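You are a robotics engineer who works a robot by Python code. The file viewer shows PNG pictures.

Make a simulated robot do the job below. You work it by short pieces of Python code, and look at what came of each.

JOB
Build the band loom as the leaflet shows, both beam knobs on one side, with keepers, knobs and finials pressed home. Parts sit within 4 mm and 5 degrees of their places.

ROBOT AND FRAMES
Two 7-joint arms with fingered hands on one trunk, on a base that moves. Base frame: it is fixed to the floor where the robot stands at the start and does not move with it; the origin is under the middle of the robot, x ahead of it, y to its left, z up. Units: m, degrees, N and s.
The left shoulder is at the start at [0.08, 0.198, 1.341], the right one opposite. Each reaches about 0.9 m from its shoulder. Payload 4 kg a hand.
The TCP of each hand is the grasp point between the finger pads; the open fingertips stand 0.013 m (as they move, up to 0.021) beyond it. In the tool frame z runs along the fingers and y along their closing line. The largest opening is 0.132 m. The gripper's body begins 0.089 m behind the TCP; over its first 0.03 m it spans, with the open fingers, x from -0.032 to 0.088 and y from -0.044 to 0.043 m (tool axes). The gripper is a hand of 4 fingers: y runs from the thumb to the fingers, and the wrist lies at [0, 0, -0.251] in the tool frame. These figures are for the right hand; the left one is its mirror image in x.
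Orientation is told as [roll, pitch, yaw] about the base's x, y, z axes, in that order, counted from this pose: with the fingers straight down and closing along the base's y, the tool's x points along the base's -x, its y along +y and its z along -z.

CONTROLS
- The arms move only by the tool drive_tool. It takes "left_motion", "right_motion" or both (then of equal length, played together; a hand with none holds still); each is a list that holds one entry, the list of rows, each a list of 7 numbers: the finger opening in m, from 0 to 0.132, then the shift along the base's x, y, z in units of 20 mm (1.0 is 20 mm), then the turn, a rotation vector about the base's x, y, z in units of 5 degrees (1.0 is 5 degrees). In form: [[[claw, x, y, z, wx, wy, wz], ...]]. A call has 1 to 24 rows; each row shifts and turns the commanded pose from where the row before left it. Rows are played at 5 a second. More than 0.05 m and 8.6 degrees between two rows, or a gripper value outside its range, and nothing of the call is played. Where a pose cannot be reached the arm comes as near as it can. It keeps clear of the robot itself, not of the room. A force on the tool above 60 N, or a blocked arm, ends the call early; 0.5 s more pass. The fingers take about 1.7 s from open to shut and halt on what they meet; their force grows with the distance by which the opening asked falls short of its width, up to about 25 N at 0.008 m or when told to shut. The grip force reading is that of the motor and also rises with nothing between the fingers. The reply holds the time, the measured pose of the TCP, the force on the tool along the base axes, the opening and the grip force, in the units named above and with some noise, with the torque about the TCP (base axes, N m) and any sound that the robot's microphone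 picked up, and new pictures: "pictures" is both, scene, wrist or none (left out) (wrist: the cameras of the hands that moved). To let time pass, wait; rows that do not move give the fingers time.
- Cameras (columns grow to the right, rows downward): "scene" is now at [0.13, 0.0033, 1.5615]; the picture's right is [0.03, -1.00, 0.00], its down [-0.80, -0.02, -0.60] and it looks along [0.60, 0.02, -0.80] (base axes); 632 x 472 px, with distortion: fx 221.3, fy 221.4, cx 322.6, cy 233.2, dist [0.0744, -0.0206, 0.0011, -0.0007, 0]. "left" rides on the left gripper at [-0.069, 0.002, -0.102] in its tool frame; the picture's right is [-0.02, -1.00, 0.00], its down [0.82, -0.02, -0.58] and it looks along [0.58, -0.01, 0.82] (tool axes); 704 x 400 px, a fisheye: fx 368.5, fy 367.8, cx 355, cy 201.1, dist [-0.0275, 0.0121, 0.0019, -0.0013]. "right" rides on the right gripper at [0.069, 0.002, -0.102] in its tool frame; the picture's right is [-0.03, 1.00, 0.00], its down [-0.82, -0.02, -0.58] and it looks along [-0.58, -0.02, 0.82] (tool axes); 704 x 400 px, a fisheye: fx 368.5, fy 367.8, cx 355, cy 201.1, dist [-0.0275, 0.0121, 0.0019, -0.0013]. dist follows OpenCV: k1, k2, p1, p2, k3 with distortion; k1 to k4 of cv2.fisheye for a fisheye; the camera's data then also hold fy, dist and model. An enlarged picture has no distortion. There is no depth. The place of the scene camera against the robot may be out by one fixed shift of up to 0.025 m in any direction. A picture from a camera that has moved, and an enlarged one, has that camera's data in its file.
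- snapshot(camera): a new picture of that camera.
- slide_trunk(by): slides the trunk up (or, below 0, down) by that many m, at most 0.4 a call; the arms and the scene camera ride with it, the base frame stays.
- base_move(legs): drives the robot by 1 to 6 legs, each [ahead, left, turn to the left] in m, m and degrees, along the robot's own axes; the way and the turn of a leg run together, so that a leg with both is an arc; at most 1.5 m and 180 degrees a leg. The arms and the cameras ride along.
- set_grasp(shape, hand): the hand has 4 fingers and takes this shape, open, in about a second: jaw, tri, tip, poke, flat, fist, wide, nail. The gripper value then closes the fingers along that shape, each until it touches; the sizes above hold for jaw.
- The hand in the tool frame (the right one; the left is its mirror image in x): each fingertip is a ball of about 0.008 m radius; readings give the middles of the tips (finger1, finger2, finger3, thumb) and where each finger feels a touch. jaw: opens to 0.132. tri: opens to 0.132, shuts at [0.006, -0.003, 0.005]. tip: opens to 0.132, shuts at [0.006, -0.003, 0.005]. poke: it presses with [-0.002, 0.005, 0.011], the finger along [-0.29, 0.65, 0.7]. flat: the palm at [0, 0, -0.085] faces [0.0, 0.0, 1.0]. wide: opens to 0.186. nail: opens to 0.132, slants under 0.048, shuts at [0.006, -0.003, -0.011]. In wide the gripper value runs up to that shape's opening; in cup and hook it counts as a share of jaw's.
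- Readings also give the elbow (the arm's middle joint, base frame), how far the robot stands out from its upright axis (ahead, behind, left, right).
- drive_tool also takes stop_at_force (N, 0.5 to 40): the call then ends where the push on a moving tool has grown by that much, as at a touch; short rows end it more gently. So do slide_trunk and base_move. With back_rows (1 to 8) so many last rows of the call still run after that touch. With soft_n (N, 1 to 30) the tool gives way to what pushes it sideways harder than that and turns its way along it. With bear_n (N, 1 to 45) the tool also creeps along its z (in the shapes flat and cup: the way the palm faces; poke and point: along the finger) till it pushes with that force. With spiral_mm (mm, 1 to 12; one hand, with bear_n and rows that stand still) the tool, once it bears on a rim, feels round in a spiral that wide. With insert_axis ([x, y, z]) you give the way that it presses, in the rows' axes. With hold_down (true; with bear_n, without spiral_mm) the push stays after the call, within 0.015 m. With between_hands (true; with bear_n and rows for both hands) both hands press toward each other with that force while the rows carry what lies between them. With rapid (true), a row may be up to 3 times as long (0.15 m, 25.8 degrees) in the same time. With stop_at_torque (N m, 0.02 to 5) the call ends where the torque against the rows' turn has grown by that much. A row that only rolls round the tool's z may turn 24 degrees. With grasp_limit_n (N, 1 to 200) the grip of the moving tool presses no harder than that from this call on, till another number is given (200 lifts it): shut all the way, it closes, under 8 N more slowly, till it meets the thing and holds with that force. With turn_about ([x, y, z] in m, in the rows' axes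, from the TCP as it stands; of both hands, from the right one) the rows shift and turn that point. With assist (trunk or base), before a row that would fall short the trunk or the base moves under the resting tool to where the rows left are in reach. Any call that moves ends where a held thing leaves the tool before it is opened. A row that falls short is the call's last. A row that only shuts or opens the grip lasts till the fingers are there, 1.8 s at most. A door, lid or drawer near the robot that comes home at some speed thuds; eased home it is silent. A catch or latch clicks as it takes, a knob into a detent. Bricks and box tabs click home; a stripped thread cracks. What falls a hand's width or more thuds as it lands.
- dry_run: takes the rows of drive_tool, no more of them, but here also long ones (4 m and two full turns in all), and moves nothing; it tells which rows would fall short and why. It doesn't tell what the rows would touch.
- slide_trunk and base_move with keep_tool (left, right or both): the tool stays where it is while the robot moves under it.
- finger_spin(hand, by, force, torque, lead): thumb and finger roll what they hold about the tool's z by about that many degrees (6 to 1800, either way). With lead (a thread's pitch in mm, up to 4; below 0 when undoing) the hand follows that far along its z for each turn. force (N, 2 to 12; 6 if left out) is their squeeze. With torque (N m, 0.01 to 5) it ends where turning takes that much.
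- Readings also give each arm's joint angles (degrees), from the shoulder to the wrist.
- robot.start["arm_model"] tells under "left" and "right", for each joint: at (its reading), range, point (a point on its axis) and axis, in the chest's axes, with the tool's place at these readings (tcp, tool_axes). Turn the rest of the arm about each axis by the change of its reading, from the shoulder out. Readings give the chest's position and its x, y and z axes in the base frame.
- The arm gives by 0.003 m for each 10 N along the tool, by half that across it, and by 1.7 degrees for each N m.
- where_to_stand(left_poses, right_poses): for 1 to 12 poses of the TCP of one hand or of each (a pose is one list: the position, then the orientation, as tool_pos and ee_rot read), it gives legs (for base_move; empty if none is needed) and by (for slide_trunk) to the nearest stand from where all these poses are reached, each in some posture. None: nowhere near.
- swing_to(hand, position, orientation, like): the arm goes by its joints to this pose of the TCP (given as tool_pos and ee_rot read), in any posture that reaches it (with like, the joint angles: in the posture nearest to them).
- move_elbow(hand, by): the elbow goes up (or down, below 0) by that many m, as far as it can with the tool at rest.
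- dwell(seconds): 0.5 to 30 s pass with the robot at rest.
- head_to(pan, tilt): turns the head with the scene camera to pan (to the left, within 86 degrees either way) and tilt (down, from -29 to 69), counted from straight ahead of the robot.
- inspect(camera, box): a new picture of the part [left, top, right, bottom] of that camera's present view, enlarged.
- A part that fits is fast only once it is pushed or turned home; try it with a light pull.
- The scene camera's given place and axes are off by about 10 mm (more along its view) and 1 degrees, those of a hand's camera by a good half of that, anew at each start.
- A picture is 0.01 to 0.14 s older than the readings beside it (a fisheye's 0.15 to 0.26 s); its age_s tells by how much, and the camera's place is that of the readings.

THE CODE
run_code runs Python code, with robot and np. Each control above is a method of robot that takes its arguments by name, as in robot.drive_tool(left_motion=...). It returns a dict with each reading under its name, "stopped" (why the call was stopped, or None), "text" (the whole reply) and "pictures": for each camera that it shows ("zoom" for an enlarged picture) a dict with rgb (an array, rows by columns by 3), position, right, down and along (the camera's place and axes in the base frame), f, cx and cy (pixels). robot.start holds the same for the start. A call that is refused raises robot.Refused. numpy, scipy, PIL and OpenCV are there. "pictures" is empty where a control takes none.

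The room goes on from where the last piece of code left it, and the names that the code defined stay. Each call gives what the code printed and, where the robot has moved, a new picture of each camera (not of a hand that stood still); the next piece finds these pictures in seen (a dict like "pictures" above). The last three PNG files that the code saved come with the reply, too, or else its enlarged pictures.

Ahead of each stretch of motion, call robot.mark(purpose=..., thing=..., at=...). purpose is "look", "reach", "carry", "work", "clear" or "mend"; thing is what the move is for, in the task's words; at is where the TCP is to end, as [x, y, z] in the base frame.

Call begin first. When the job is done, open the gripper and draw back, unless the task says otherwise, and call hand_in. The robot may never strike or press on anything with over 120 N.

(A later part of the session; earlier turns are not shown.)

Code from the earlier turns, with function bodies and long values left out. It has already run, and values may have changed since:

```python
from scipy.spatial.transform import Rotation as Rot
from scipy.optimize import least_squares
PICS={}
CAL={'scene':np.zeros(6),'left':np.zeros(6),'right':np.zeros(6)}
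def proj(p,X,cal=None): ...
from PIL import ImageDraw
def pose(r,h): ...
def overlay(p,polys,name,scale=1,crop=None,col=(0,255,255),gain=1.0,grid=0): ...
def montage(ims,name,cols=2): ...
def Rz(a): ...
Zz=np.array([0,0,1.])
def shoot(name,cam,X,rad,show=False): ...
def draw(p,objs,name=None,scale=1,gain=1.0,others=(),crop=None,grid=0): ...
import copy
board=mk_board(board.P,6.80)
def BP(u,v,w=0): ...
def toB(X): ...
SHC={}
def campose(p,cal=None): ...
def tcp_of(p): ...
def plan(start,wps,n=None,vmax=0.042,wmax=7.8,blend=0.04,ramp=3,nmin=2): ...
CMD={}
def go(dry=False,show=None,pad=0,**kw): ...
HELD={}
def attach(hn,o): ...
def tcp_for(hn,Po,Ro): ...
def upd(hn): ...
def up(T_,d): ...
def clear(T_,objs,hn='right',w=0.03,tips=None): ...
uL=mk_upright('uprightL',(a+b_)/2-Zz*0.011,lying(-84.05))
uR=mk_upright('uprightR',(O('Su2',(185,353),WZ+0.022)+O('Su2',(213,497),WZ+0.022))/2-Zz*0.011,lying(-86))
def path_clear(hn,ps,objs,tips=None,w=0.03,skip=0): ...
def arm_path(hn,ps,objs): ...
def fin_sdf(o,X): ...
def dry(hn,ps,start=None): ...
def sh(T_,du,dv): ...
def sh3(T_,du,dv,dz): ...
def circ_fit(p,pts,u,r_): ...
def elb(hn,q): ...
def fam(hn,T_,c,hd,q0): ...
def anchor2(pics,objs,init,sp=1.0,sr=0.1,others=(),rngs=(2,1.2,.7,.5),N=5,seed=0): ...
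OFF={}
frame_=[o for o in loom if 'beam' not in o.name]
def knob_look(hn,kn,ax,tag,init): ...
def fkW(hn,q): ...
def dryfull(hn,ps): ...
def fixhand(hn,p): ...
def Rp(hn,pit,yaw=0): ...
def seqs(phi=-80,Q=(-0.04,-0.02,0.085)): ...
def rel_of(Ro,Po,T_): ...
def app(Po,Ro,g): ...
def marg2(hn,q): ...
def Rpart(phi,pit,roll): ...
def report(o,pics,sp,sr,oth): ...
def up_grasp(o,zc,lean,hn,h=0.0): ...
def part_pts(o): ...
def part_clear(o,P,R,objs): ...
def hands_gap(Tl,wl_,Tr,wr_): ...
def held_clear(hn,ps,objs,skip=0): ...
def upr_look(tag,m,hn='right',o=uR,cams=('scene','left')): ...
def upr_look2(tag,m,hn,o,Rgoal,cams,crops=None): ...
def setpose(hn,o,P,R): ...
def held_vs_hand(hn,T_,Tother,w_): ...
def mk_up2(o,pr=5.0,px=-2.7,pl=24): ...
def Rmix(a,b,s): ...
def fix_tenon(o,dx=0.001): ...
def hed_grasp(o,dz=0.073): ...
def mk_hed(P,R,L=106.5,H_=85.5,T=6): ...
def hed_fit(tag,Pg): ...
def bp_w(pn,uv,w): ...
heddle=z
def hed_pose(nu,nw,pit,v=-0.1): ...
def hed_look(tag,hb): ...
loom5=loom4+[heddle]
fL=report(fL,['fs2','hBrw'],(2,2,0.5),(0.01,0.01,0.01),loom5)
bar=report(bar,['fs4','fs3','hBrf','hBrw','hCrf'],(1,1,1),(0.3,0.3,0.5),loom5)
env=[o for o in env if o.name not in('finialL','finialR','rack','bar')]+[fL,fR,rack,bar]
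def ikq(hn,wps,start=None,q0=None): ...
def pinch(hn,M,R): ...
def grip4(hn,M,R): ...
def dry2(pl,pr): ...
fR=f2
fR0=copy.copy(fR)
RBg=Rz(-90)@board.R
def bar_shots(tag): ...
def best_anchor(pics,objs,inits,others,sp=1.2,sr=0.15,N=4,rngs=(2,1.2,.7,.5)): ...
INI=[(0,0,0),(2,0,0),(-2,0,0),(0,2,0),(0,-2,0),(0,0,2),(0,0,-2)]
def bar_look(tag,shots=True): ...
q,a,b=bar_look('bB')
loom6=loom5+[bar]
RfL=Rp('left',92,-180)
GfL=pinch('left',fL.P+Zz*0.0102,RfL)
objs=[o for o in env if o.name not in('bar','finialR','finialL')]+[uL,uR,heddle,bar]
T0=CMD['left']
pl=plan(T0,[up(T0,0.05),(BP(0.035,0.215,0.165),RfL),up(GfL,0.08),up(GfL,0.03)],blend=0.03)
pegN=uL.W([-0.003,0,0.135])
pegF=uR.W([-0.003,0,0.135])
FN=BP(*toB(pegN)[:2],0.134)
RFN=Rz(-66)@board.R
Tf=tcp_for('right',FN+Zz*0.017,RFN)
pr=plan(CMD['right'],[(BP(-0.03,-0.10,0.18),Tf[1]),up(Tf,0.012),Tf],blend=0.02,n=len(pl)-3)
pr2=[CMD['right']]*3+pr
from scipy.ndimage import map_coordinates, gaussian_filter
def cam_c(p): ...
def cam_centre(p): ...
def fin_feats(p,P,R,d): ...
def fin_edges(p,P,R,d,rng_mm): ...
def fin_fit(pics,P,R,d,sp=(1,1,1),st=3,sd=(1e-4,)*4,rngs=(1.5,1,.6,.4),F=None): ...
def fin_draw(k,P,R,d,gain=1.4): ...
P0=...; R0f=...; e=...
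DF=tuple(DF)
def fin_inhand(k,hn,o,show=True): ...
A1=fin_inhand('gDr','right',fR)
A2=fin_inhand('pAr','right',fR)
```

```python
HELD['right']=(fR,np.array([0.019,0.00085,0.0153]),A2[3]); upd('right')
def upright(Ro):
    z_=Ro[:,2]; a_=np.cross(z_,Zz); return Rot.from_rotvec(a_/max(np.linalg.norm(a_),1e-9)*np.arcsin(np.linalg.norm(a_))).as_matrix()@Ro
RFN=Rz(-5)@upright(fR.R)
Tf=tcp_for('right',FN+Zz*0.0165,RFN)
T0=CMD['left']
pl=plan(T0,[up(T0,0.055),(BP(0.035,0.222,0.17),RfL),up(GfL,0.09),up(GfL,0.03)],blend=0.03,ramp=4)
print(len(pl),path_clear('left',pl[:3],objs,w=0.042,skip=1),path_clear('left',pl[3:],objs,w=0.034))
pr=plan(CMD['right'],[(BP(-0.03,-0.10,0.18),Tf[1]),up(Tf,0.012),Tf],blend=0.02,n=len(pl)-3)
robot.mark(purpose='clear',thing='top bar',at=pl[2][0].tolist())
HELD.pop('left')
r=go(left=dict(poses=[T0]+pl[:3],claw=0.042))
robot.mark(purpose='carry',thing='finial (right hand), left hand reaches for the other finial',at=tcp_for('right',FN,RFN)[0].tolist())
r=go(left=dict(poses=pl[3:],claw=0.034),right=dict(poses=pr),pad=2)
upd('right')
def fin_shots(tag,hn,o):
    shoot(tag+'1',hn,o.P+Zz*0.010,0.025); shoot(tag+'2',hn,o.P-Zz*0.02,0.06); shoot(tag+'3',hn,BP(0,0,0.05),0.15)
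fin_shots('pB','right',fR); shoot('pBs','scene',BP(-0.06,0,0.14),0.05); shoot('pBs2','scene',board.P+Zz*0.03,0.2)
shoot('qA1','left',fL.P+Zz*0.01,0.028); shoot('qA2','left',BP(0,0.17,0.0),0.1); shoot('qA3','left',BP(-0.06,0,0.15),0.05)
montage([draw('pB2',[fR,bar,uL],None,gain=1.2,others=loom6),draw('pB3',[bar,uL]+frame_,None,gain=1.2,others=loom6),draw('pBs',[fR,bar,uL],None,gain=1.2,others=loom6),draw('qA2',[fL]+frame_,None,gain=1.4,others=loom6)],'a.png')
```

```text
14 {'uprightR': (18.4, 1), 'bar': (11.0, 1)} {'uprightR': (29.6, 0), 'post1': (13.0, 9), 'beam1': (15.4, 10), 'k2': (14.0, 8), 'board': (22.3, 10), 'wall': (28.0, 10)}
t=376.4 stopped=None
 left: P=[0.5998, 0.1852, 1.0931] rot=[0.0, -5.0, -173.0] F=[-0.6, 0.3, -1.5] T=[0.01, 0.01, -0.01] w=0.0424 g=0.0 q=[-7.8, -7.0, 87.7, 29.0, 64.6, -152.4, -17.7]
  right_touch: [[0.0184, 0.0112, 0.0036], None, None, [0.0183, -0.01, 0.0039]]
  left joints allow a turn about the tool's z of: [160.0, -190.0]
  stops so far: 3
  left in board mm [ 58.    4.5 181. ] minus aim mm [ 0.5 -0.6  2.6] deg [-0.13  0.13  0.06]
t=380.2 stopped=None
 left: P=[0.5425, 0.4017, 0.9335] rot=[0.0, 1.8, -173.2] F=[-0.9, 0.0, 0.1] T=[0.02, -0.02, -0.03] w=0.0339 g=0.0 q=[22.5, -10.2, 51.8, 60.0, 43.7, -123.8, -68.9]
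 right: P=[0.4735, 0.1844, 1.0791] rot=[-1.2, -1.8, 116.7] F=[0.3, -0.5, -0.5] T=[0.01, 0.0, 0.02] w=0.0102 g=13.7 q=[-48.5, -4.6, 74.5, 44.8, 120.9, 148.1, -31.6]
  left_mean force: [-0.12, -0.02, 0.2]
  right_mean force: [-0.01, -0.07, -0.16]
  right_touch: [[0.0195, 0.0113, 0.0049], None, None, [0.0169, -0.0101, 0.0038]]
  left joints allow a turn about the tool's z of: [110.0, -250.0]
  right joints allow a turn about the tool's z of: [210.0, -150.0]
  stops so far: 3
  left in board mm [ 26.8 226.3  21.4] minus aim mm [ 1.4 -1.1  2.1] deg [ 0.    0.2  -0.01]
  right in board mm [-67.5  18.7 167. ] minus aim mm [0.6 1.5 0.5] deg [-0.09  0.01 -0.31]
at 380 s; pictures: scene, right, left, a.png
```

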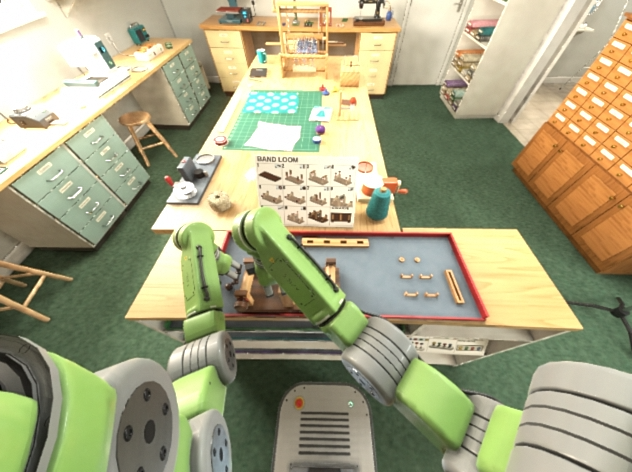

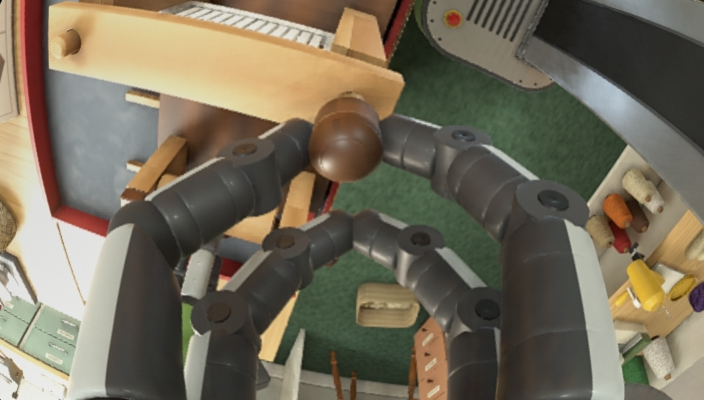

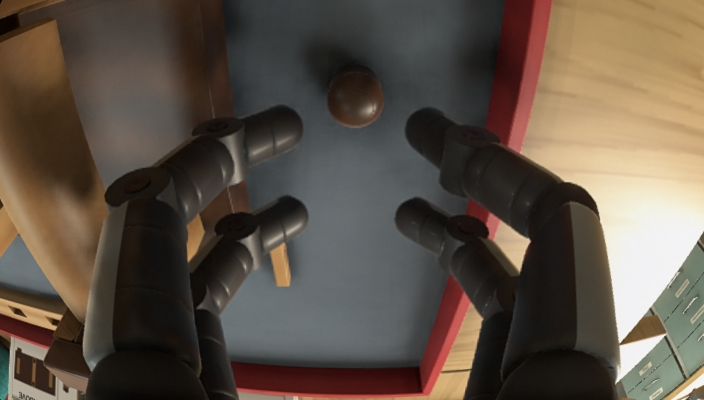

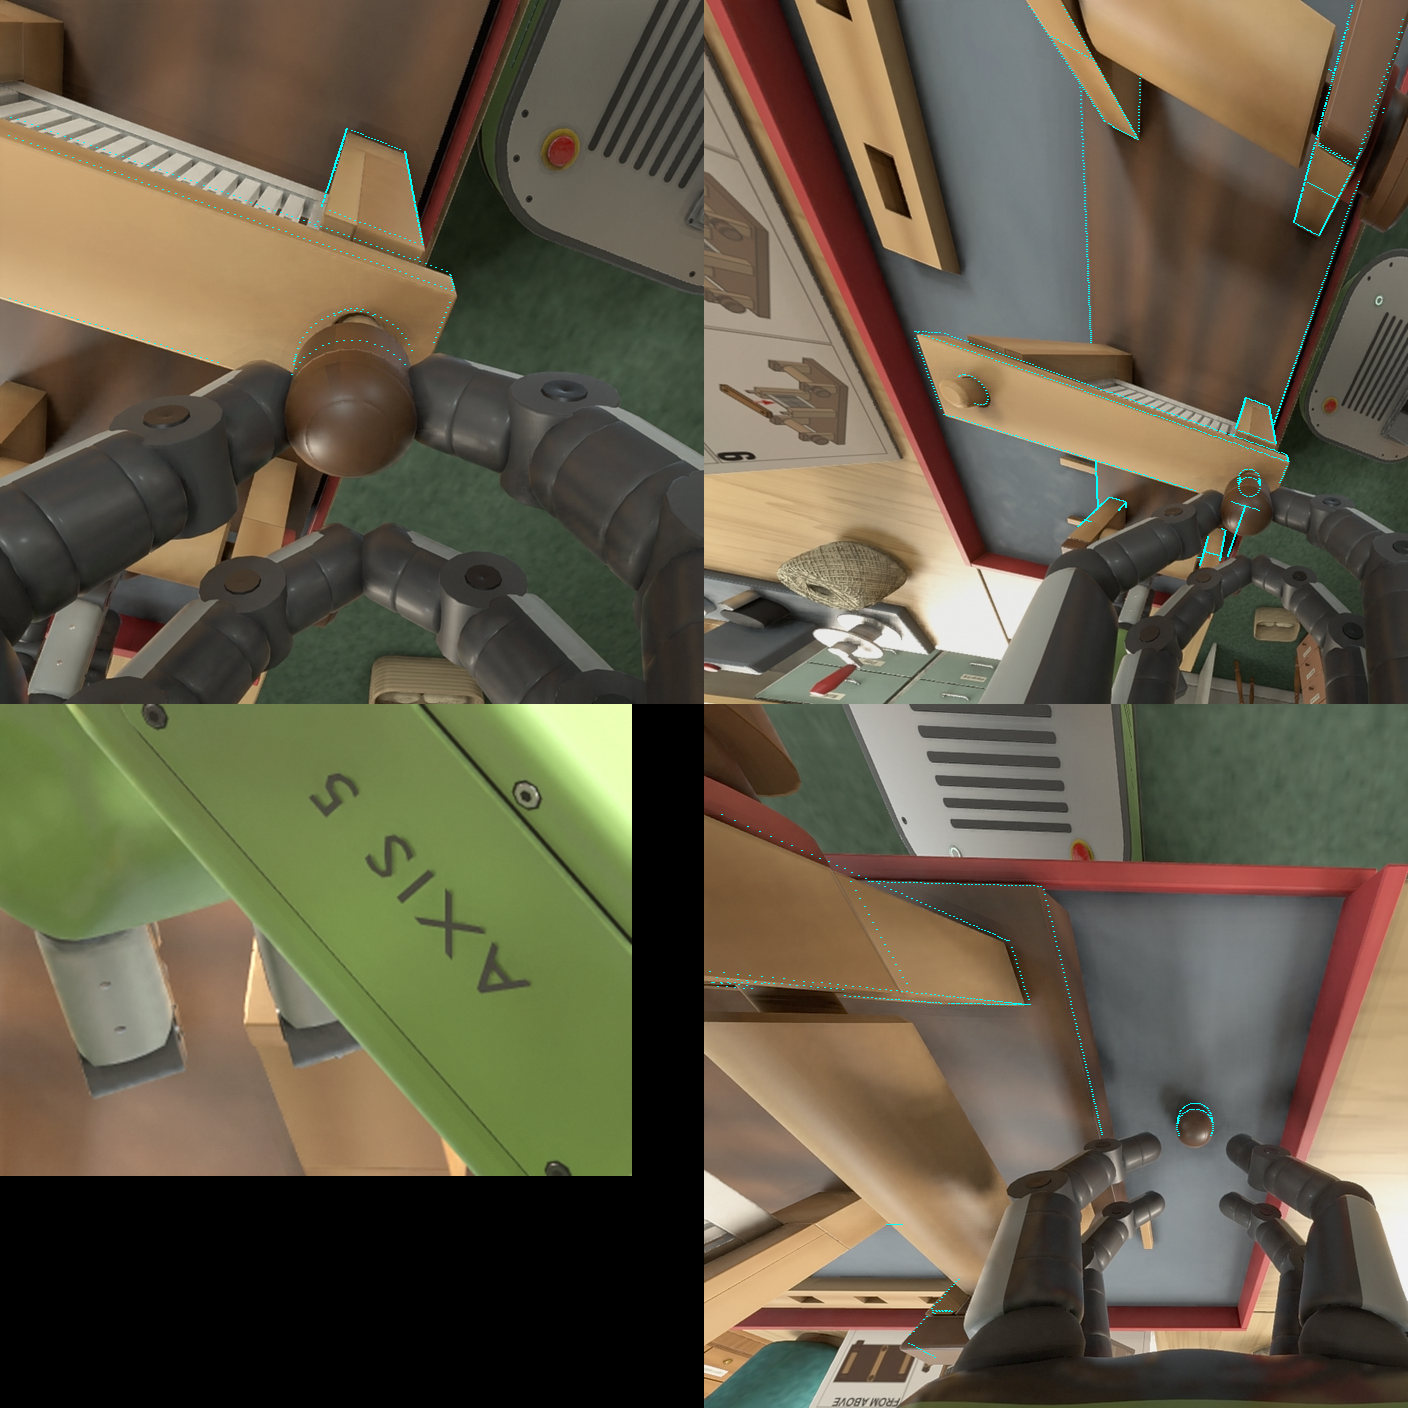

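```python
def peg_look(tag,hn,o,upr,shots=True):
    if shots: fin_shots(tag,hn,o)
    oth=loom6+[o]
    best_anchor([tag+'2',tag+'3'],frame_+[uL,uR],INI,oth)
    bq=report(bar,[tag+'1',tag+'2',tag+'3'],(0.7,0.7,0.4),(0.3,0.3,0.4),oth)
    uq=report(upr,[tag+'1',tag+'2',tag+'3'],(0.2,0.2,0.2),(0.5,0.5,0.5),oth)
    A=fin_inhand(tag+'1',hn,o)
    print(' finial bottom',np.round(toB(A[0])*1000,2),'peg',np.round(toB(uq.W([-0.003,0,0.143]))*1000,2),'holes',np.round(toB(bq.W([0,-0.062,0.012]))*1000,2),np.round(toB(bq.W([0,0.062,0.012]))*1000,2),'tcp-cmd',np.round((tcp_of(PICS[tag+'1'])[0]-CMD[hn][0])@board.R*1000,2))
    o2=copy.copy(o); o2.P,o2.R=A[0],A[1]
    return A,bq,uq,[draw(tag+'1',[o2,bq,uq],None,gain=1.3,others=loom6),draw(tag+'3',[bq,uq]+frame_,None,gain=1.2,others=loom6+[o2])]
A,bq,uq,ims=peg_look('pB','right',fR,uL,False)
best_anchor(['qA2'],frame_,INI,loom6)
P0,R0f,_,e=fin_fit(['qA1'],fL.P,board.R,DF,sp=(1.5,1.5,0.5),st=0.01,rngs=(3,2,1.5,1,.6,.4)); print(toB(P0)*1000,e,np.round((tcp_of(PICS['qA1'])[0]-CMD['left'][0])@board.R*1000,2))
montage(ims+[fin_draw('qA1',P0,R0f,DF,2.0),draw('qA2',frame_,None,gain=1.4,others=loom6)],'a.png')
```

```text
anchor ('right', 380.2) mm [ 0.12 -0.8  -0.05] deg [ 0.07 -0.22  0.09] n 1406 med 0.19 score 785
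bar [  0.1   0.2 122. ] turn [ 0.4 -0.1  0.1] score 0.83
uprightL [-59.1  -0.3   0.6] turn [ 0.2 -0.3  0.1] score 0.71
pB1 bottom in hand [18.75  0.49 15.66] axis tilt x,y deg [-2.31 -1.59] world tilt [0.21 0.54] 0.063
 finial bottom [-62.25   1.01 150.13] peg [-62.43  -0.62 143.57] holes [-61.93  -0.01 133.91] [ 62.07   0.16 134.18] tcp-cmd [-0.28  0.96 -0.02]
anchor ('left', 380.2) mm [-0.62  0.82 -2.27] deg [ 0.01 -0.07  0.01] n 234 med 0.11 score 150
[  7.6654 228.1577 -27.4971] 0.165 [-0.12  0.05  0.94]
at 380 s; pictures: a.png
```

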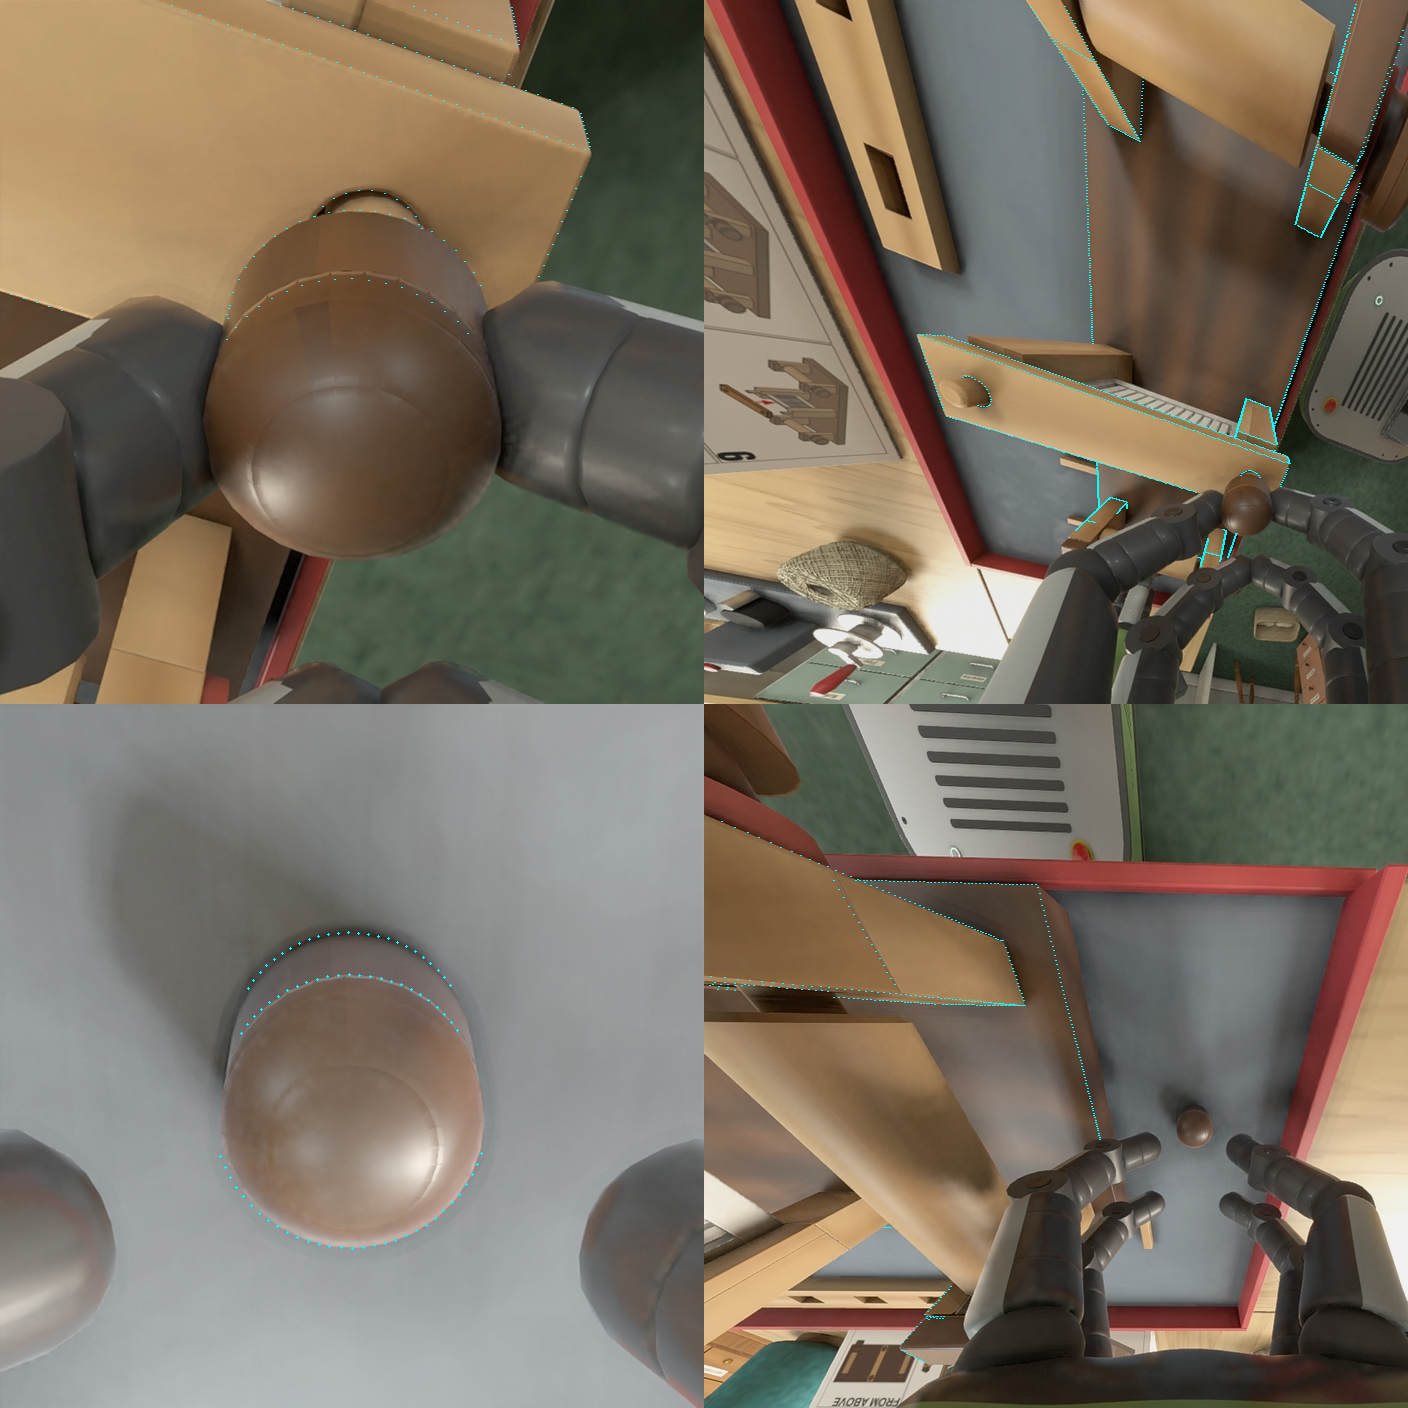

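```python
CMD['right']=tcp_of(PICS['pB1']); fR.P,fR.R=A[0],A[1]; attach('right',fR)
CMD['left']=tcp_of(PICS['qA1']); fL.P=BP(0.0076,0.2281,-0.027); fL.R=board.R.copy()
GfL=pinch('left',fL.P+Zz*0.0102,RfL)
FN=BP(-0.0620,0.0002,0.134); RFN=upright(fR.R)
pr=plan(CMD['right'],[tcp_for('right',FN+Zz*0.0135,RFN),tcp_for('right',FN+Zz*0.0055,RFN)],blend=0.001,vmax=0.002,wmax=0.5,ramp=1,n=8)
pl=plan(CMD['left'],[up(GfL,0.02),GfL],blend=0.004,vmax=0.005,wmax=1,ramp=1,n=8)
print(len(pl),len(pr))
r=go(left=dict(poses=pl),right=dict(poses=pr),stop_at_force=3,pad=1)
P,R=pose(r,'right'); o_,p_,r_=HELD['right']; print(np.round(toB(P+R@p_)*1000,1), r.get('heard'))
upd('right')
A,bq,uq,ims=peg_look('pC','right',fR,uL)
shoot('qB1','left',fL.P+Zz*0.01,0.028); shoot('qB2','left',BP(0,0.19,0.0),0.085)
best_anchor(['qB2'],frame_,[OFF['left']]+INI,loom6)
P0,R0f,_,e=fin_fit(['qB1'],fL.P,board.R,DF,sp=(1.5,1.5,0.5),st=0.01,rngs=(3,2,1.5,1,.6,.4)); P_,R_=tcp_of(PICS['qB1']); print(toB(P0)*1000,e,np.round((P_-CMD['left'][0])@board.R*1000,2),'in hand',np.round(R_.T@(P0-P_)*1000,2))
montage(ims+[fin_draw('qB1',P0,R0f,DF,2.0),draw('qB2',frame_,None,gain=1.4,others=loom6)],'a.png')
```

```text
in hand mm [18.75  0.49 15.66]
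8 8
t=382.6 stopped=stopped in row 9 (left hand): the force on the tool changed by as much as was asked; the commanded pose now lies on the row's line, as far along as the tool got
 left: P=[0.5417, 0.4022, 0.9013] rot=[-0.1, 1.8, -173.2] F=[0.7, -0.1, 0.3] T=[-0.03, -0.02, 0.01] w=0.0341 g=0.0 q=[22.6, -8.3, 46.8, 58.8, 39.9, -117.3, -72.9]
 right: P=[0.4729, 0.1806, 1.0695] rot=[-1.2, -2.2, 116.8] F=[0.2, 0.0, 0.8] T=[-0.03, 0.01, -0.01] w=0.0102 g=13.6 q=[-48.1, -5.3, 72.9, 46.7, 122.5, 146.6, -30.6]
  right_touch: [[0.0191, 0.0115, 0.0038], None, None, [0.0168, -0.0103, 0.0037]]
  left joints allow a turn about the tool's z of: [100.0, -250.0]
  right joints allow a turn about the tool's z of: [210.0, -150.0]
  stops so far: 3
  stopped in row 9 (left hand): the force on the tool changed by as much as was asked; the commanded pose now lies on the row's line, as far along as the tool got
  left in board mm [ 26.1 226.9 -10.8] minus aim mm [ 0.3 -1.2  0.6] deg [ 0.1   0.2  -0.01]
  right in board mm [-68.5  15.  157.4] minus aim mm [-0.4 -2.2  1.5] deg [-0.24  0.33 -0.09]
[-62.5  -2.1 141. ] None
anchor ('right', 382.6) mm [ 0.31 -1.3  -1.08] deg [ 0.04 -0.22  0.12] n 1328 med 0.18 score 740
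bar [ -0.1   0.  121.9] turn [ 0.6 -0.3  0.2] score 0.8
uprightL [-59.3  -0.4   0.6] turn [ 0.1 -0.2  0.9] score 0.75
pC1 bottom in hand [18.29  0.44 15.84] axis tilt x,y deg [-0.51 -2.01] world tilt [ 1.16 -1.45] 0.044
 finial bottom [-62.29  -0.73 140.94] peg [-62.42  -0.71 143.59] holes [-62.17  -0.29 133.64] [ 61.83   0.07 134.25] tcp-cmd [0.23 0.85 0.13]
anchor ('left', 382.6) mm [-2.02 -0.45 -0.88] deg [ 0.01 -0.1  -0.05] n 190 med 0.19 score 98
[  8.371  227.9745 -27.7258] 0.096 [-0.61  0.61  1.61] in hand [-17.72  -0.42  17.9 ]
at 383 s; pictures: scene, right, left, a.png
```

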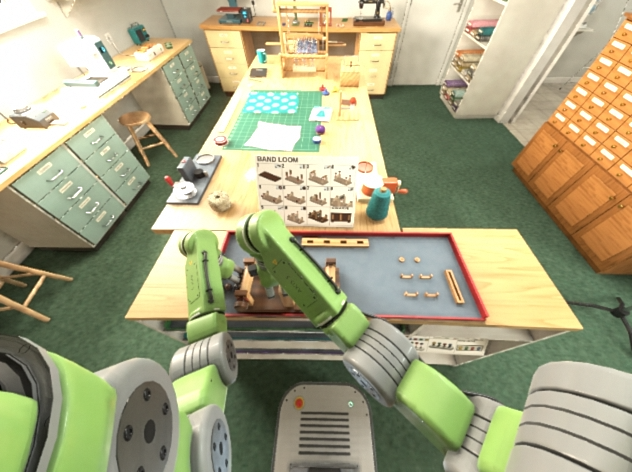

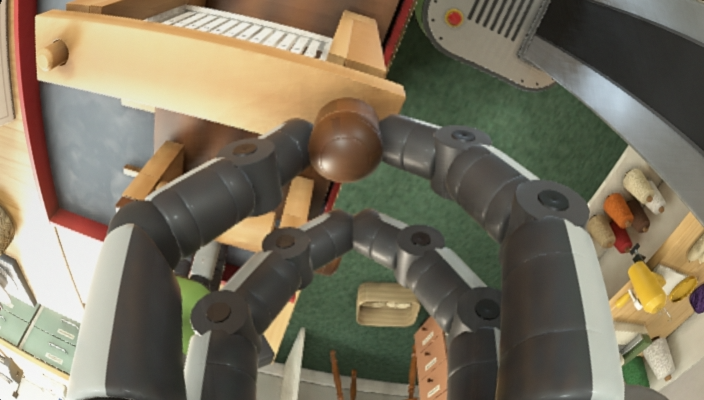

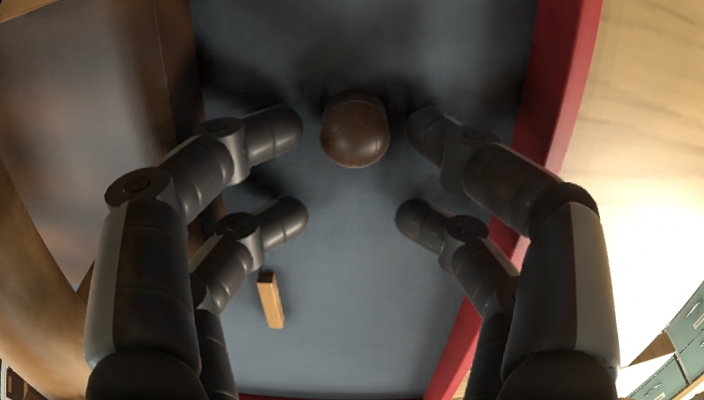

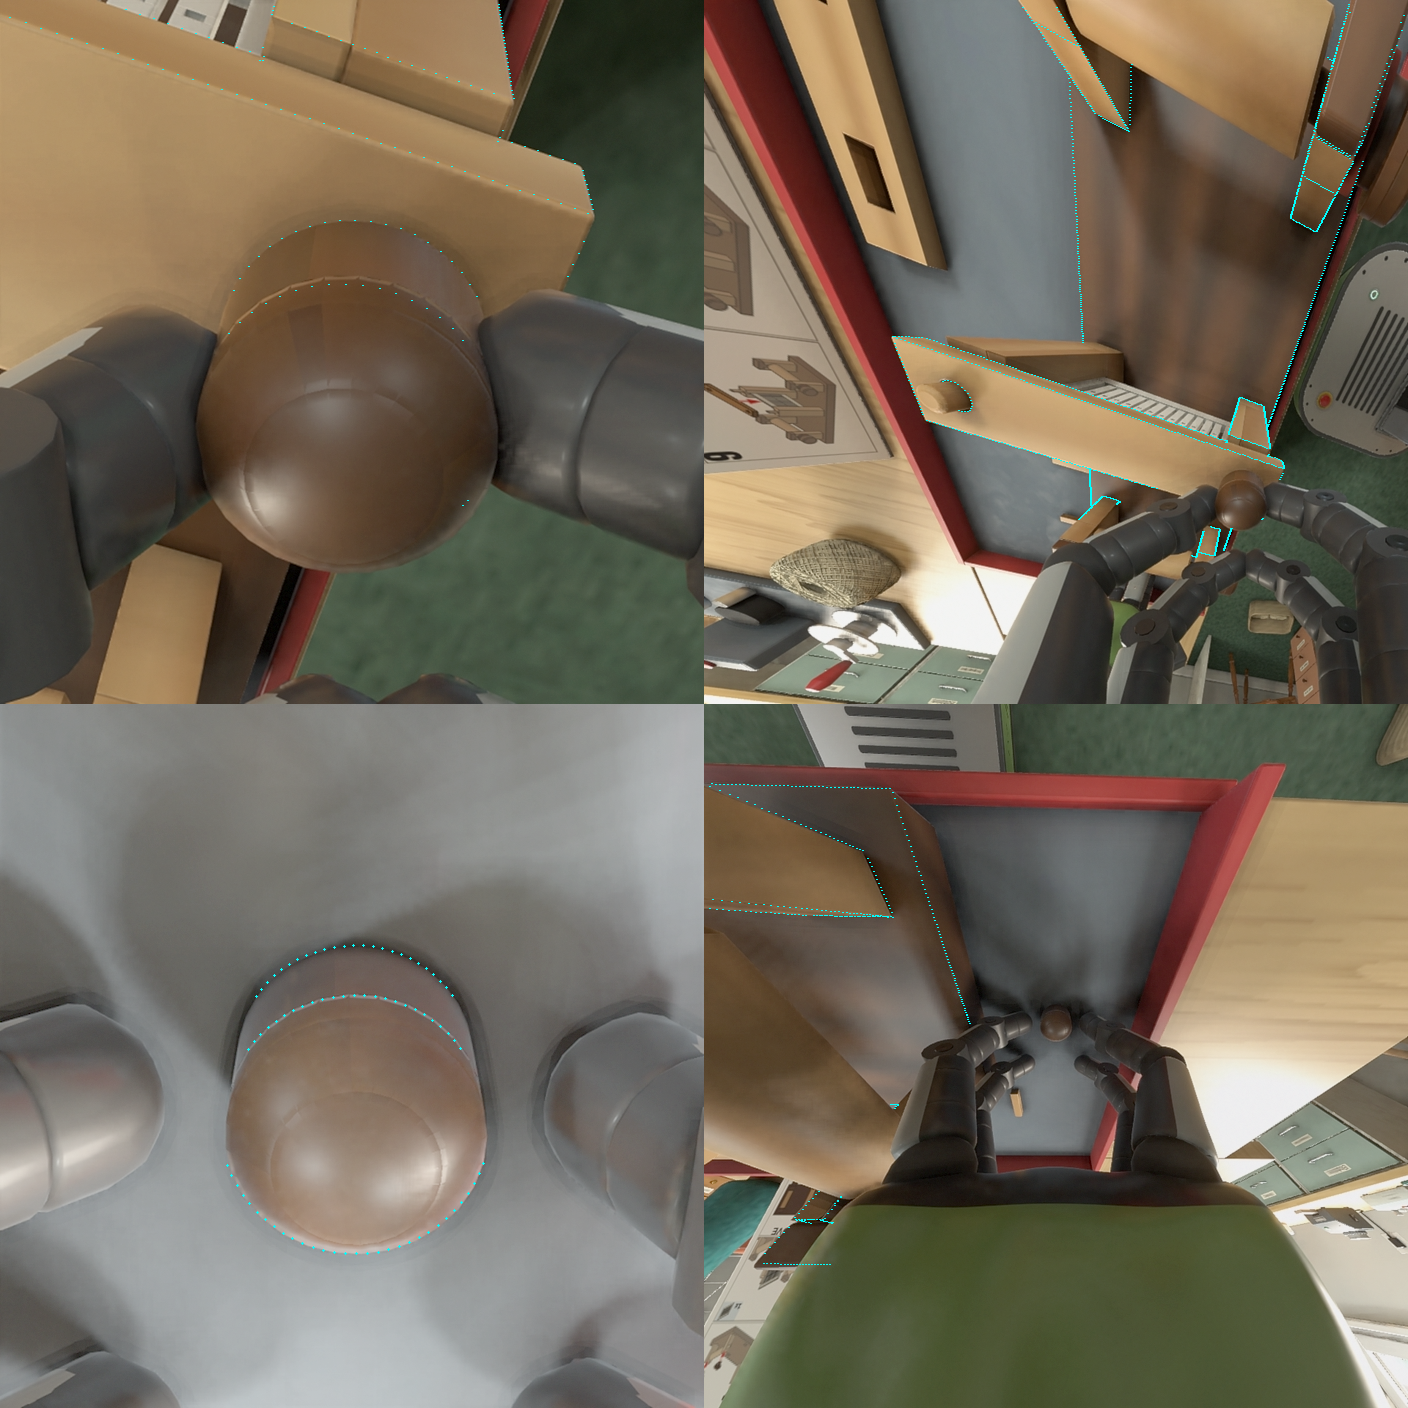

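```python
print(r['text'][:1500])
for k,hn,o in(('gFr','right',fR0),('gCr','right',fR0),('gDr','right',fR0),('qA1','left',fL),('qB1','left',fL)):
    P0,R0f,_,e=fin_fit([k],o.P,board.R,DF,sp=(4,4,4),st=0.01,rngs=(3,2,1.5,1,.6,.4)); P_,R_=tcp_of(PICS[k]); print(k,np.round(toB(P0)*1000,2),e,'in hand',np.round(R_.T@(P0-P_)*1000,2),'reading w',np.round(toB(np.array(PICS[k]['r'][hn+'_tool_pos']))[2]*1000,1))
shoot('qBs','scene',BP(0.02,0.2,0.0),0.06); shoot('qBr','right',BP(0.02,0.2,0.0),0.06); shoot('qBl','left',BP(0.02,0.18,0.0),0.035); shoot('qBl2','left',BP(0.02,0.28,0.0),0.035)
montage([draw(k,[board],None,gain=g_,others=loom6) for k,g_ in(('qBs',1.2),('qBr',1.3),('qBl',1.6),('qBl2',1.6))],'a.png')
```

```text
time_s: 382.6
left_tool_pos: [0.5417, 0.4022, 0.9013]
left_ee_rot: [-0.1, 1.8, -173.2]
left_force: [0.7, -0.1, 0.3]
left_ft_torque: [-0.03, -0.02, 0.01]
left_gripper_width: 0.0341
left_grip_force: 0.0
left_shape: jaw
left_fingertips: [[-0.0183, 0.0233, 0.0049], [0.0186, 0.0241, 0.0045], [0.0177, -0.0238, 0.005], [-0.0179, -0.0249, 0.0052]]
left_joint angles: [22.6, -8.3, 46.8, 58.8, 39.9, -117.3, -72.9]
left_elbow: [0.2634, 0.2492, 1.1521]
right_tool_pos: [0.4729, 0.1806, 1.0695]
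right_ee_rot: [-1.2, -2.2, 116.8]
right_force: [0.2, 0.0, 0.8]
right_ft_torque: [-0.03, 0.01, -0.01]
right_gripper_width: 0.0102
right_grip_force: 13.6
right_shape: jaw
right_fingertips: [[0.0178, 0.0159, 0.0042], [-0.0183, 0.0058, 0.0046], [-0.0175, -0.0039, 0.0056], [0.0175, -0.0147, 0.0057]]
right_touch: [[0.0191, 0.0115, 0.0038], -, -, [0.0168, -0.0103, 0.0037]]
right_joint angles: [-48.1, -5.3, 72.9, 46.7, 122.5, 146.6, -30.6]
right_elbow: [0.3031, -0.0708, 1.2259]
left joints allow a turn about the tool's z of: [100.0, -250.0]
right joints allow a turn about the tool's z of: [210.0, -150.0]
trunk travel left (down, up): [-0.836, 0.004]
robot x, y, heading: [0.1057, -0.0124, 6.8]
stands out: [0.517, 0.275, 0.424, 0.292]
chest position: [0.1132, -0.0055, 1.4269]
chest axes: [[0.9936, 0.1127, -0.0018], [-0.1127, 0.9936, -0.0013], [0.0016, 0.0015, 1.0]]
head pan, tilt: [1.5, 53.0]
stops so far: 3
stopped in row 9 (left hand): the force on the tool changed by as much as was asked; the commanded pose
gFr [ 164.36 -114.45  -27.61] 0.071 in hand [19.51  0.23 46.  ] reading w 19.8
gCr [ 164.62 -114.47  -27.07] 0.08 in hand [17.42  0.73 17.66] reading w -10.2
gDr [ 165.03 -114.88  -28.16] 0.128 in hand [19.1   0.54 16.14] reading w -10.2
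qA1 [  8.35 228.3  -29.18] 0.057 in hand [-18.67  -0.78  48.77] reading w 21.4
qB1 [  8.63 228.   -28.22] 0.084 in hand [-17.47  -0.44  18.4 ] reading w -10.8
at 383 s; pictures: a.png
```

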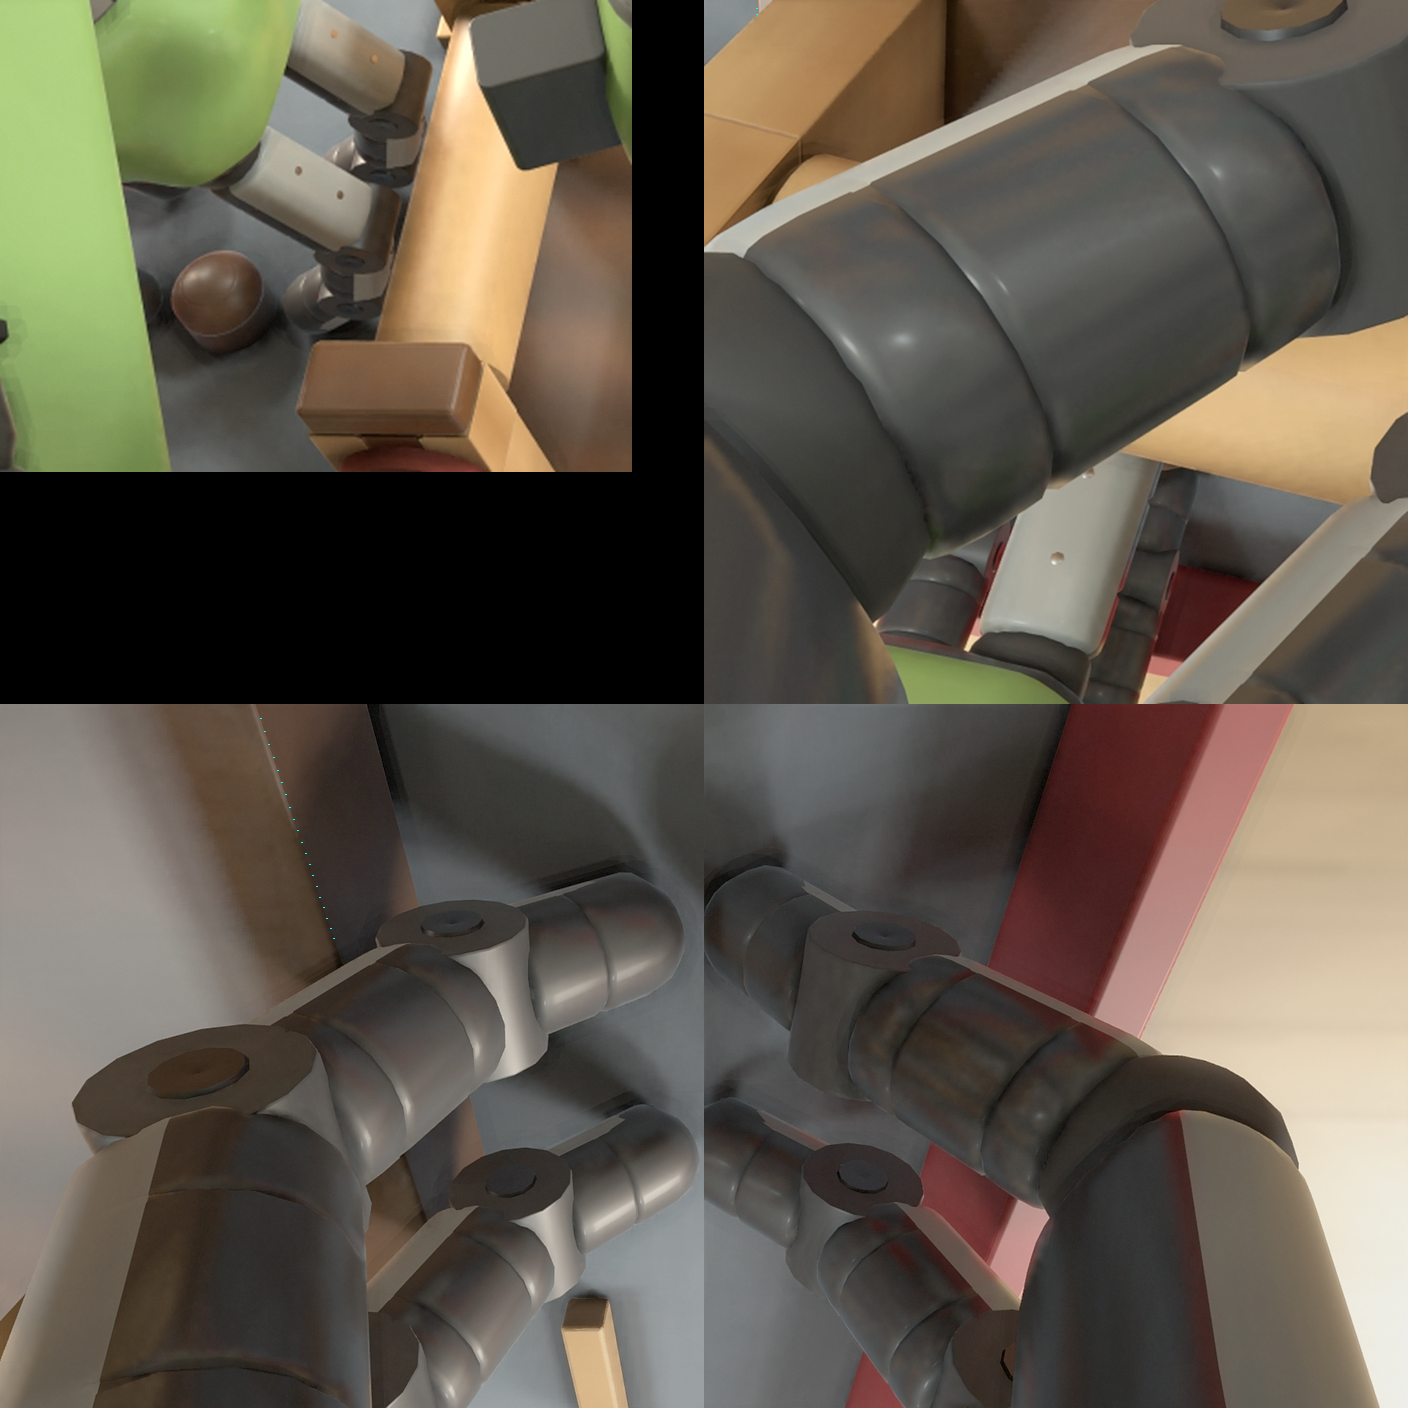

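```python
CMD['right']=tcp_of(PICS['pC1']); fR.P,fR.R=A[0],A[1]; attach('right',fR)
FN=BP(-0.0622,-0.0005,0.134)
robot.mark(purpose='work',thing='finial',at=tcp_for('right',FN,fR.R)[0].tolist())
r=go(right=dict(wps=[tcp_for('right',FN-Zz*0.003,fR.R)],vmax=0.0016,ramp=1),stop_at_force=8,pad=1)
P,R=pose(r,'right'); o_,p_,r_=HELD['right']; print(np.round(toB(P+R@p_)*1000,1), r.get('heard'))
upd('right')
A,bq,uq,ims=peg_look('pD','right',fR,uL)
montage(ims,'a.png')
```

```text
in hand mm [18.29  0.44 15.84]
t=384.6 stopped=None
 right: P=[0.473, 0.1805, 1.0622] rot=[-1.3, -2.2, 116.8] F=[-0.8, 0.1, 3.9] T=[-0.11, -0.02, -0.05] w=0.0103 g=14.3 q=[-48.0, -5.2, 71.2, 47.8, 123.5, 145.2, -29.7]
  right_touch: [[0.0204, 0.0114, 0.0057], None, None, [0.0179, -0.0124, 0.0053]]
  right joints allow a turn about the tool's z of: [210.0, -150.0]
  heard: snap
  stops so far: 3
  right in board mm [-68.4  14.9 150.1] minus aim mm [-0.2 -1.2  2.5] deg [-0.11  0.08 -0.1 ]
[-62.5  -1.7 133.5] snap
anchor ('right', 384.6) mm [-0.89  0.   -0.3 ] deg [ 0.28 -0.29  0.06] n 1255 med 0.17 score 657
bar [  0.1  -0.4 121.8] turn [ 0.7 -0.4  0.3] score 0.76
uprightL [-59.2  -0.4   0.6] turn [ 0.4 -0.1  1. ] score 0.77
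pD1 bottom in hand [18.51  0.35 15.62] axis tilt x,y deg [-2.11 -1.95] world tilt [ 0.4  -0.07] 0.049
 finial bottom [-61.92  -1.09 133.29] peg [-62.    -1.4  143.62] holes [-61.99  -0.88 133.41] [ 62.    -0.14 134.23] tcp-cmd [ 0.06 -0.43  2.08]
at 385 s; pictures: scene, right, a.png
```

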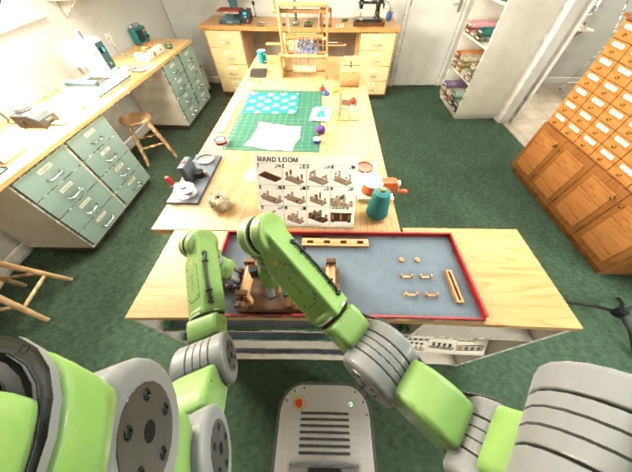

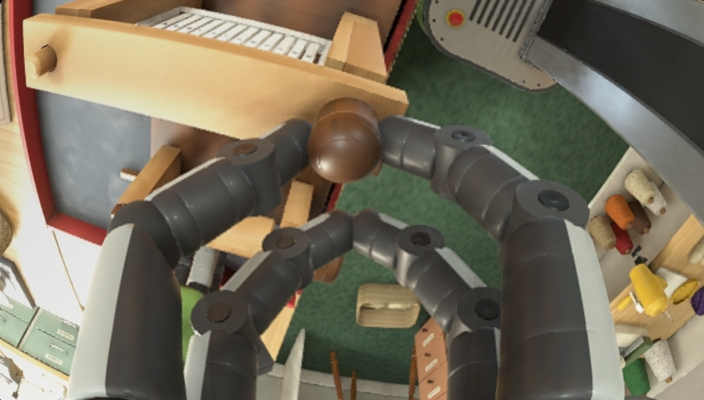

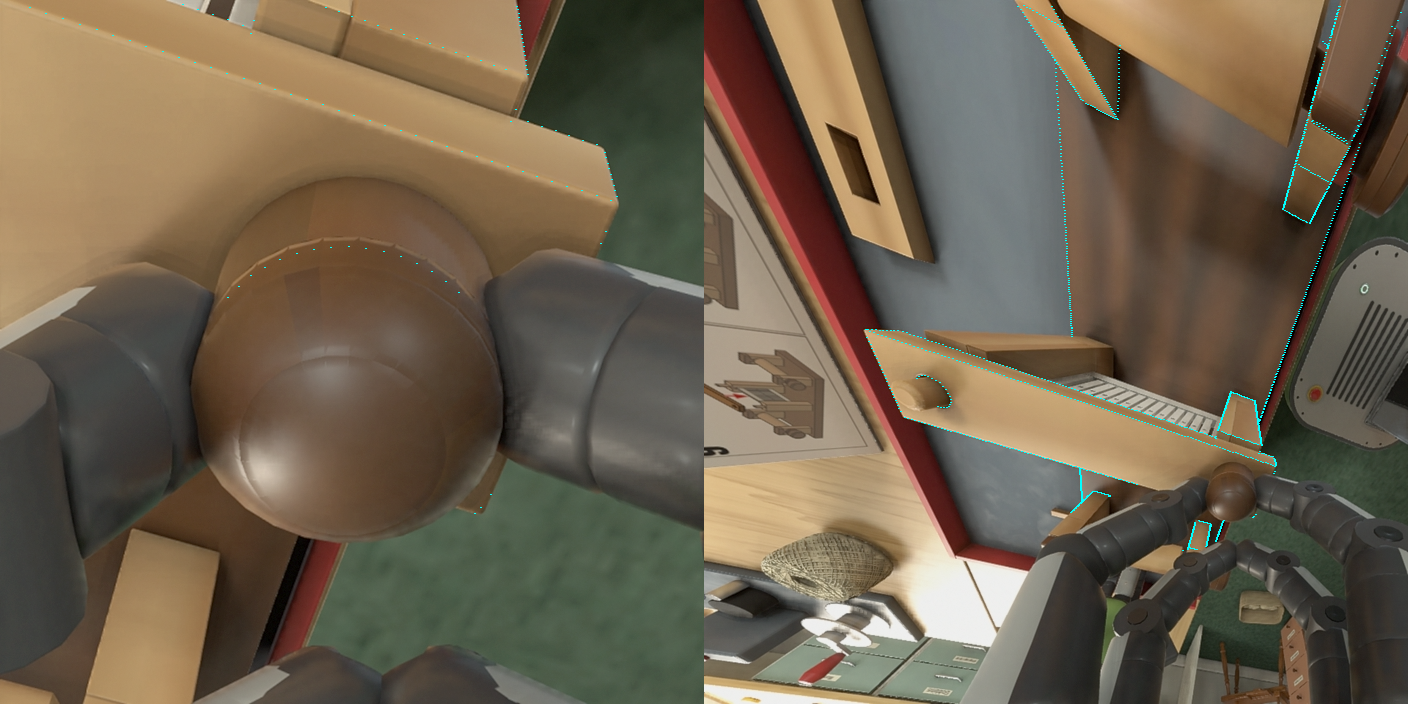

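```python
fR.P=BP(-0.062,-0.0008,0.1339); fR.R=board.R.copy()
T0=tcp_of(PICS['pD1']); P_cmd=CMD['right']
endR=(BP(-0.03,-0.27,0.175),Rp('right',108,-95))
pr=[up(P_cmd,0.0018),up(P_cmd,0.0025)]+plan(up(P_cmd,0.0025),[up(T0,0.05),endR],blend=0.02)
objs=[o for o in env if o.name not in('bar','finialR','finialL')]+[uL,uR,heddle,bar,fR]
print(len(pr),path_clear('right',pr[2:],objs,w=0.038)); o=arm_path('right',pr,objs)
P_,R_=tcp_of(PICS['qB1']); CMD['left']=(P_,R_)
fL.P=P_+R_@np.array([-0.0176,-0.00043,0.018])
GfL=(fL.P-RfL@np.array([-0.0183,0.0003,0.0157]),RfL)
print(np.round((GfL[0]-P_)@board.R*1000,2))
pl=[(GfL[0]+Zz*0.002,RfL),(GfL[0]+Zz*0.0012,RfL),GfL]+[GfL]*(len(pr)-3)
print(dry2(pl,pr))
```

```text
13 {'uprightL': (14.6, 0), 'heddle': (29.5, 0), 'bar': (10.0, 0), 'finialR': (7.8, 0)}
 worst 0.1 min margin 5 arm clear 163 end q [  3. -39.  90.  66. 135. 154. -55.] max dq 9.0
[ 0.78  0.8  -2.28]
every row is in reach
at 385 s; pictures: scene
```

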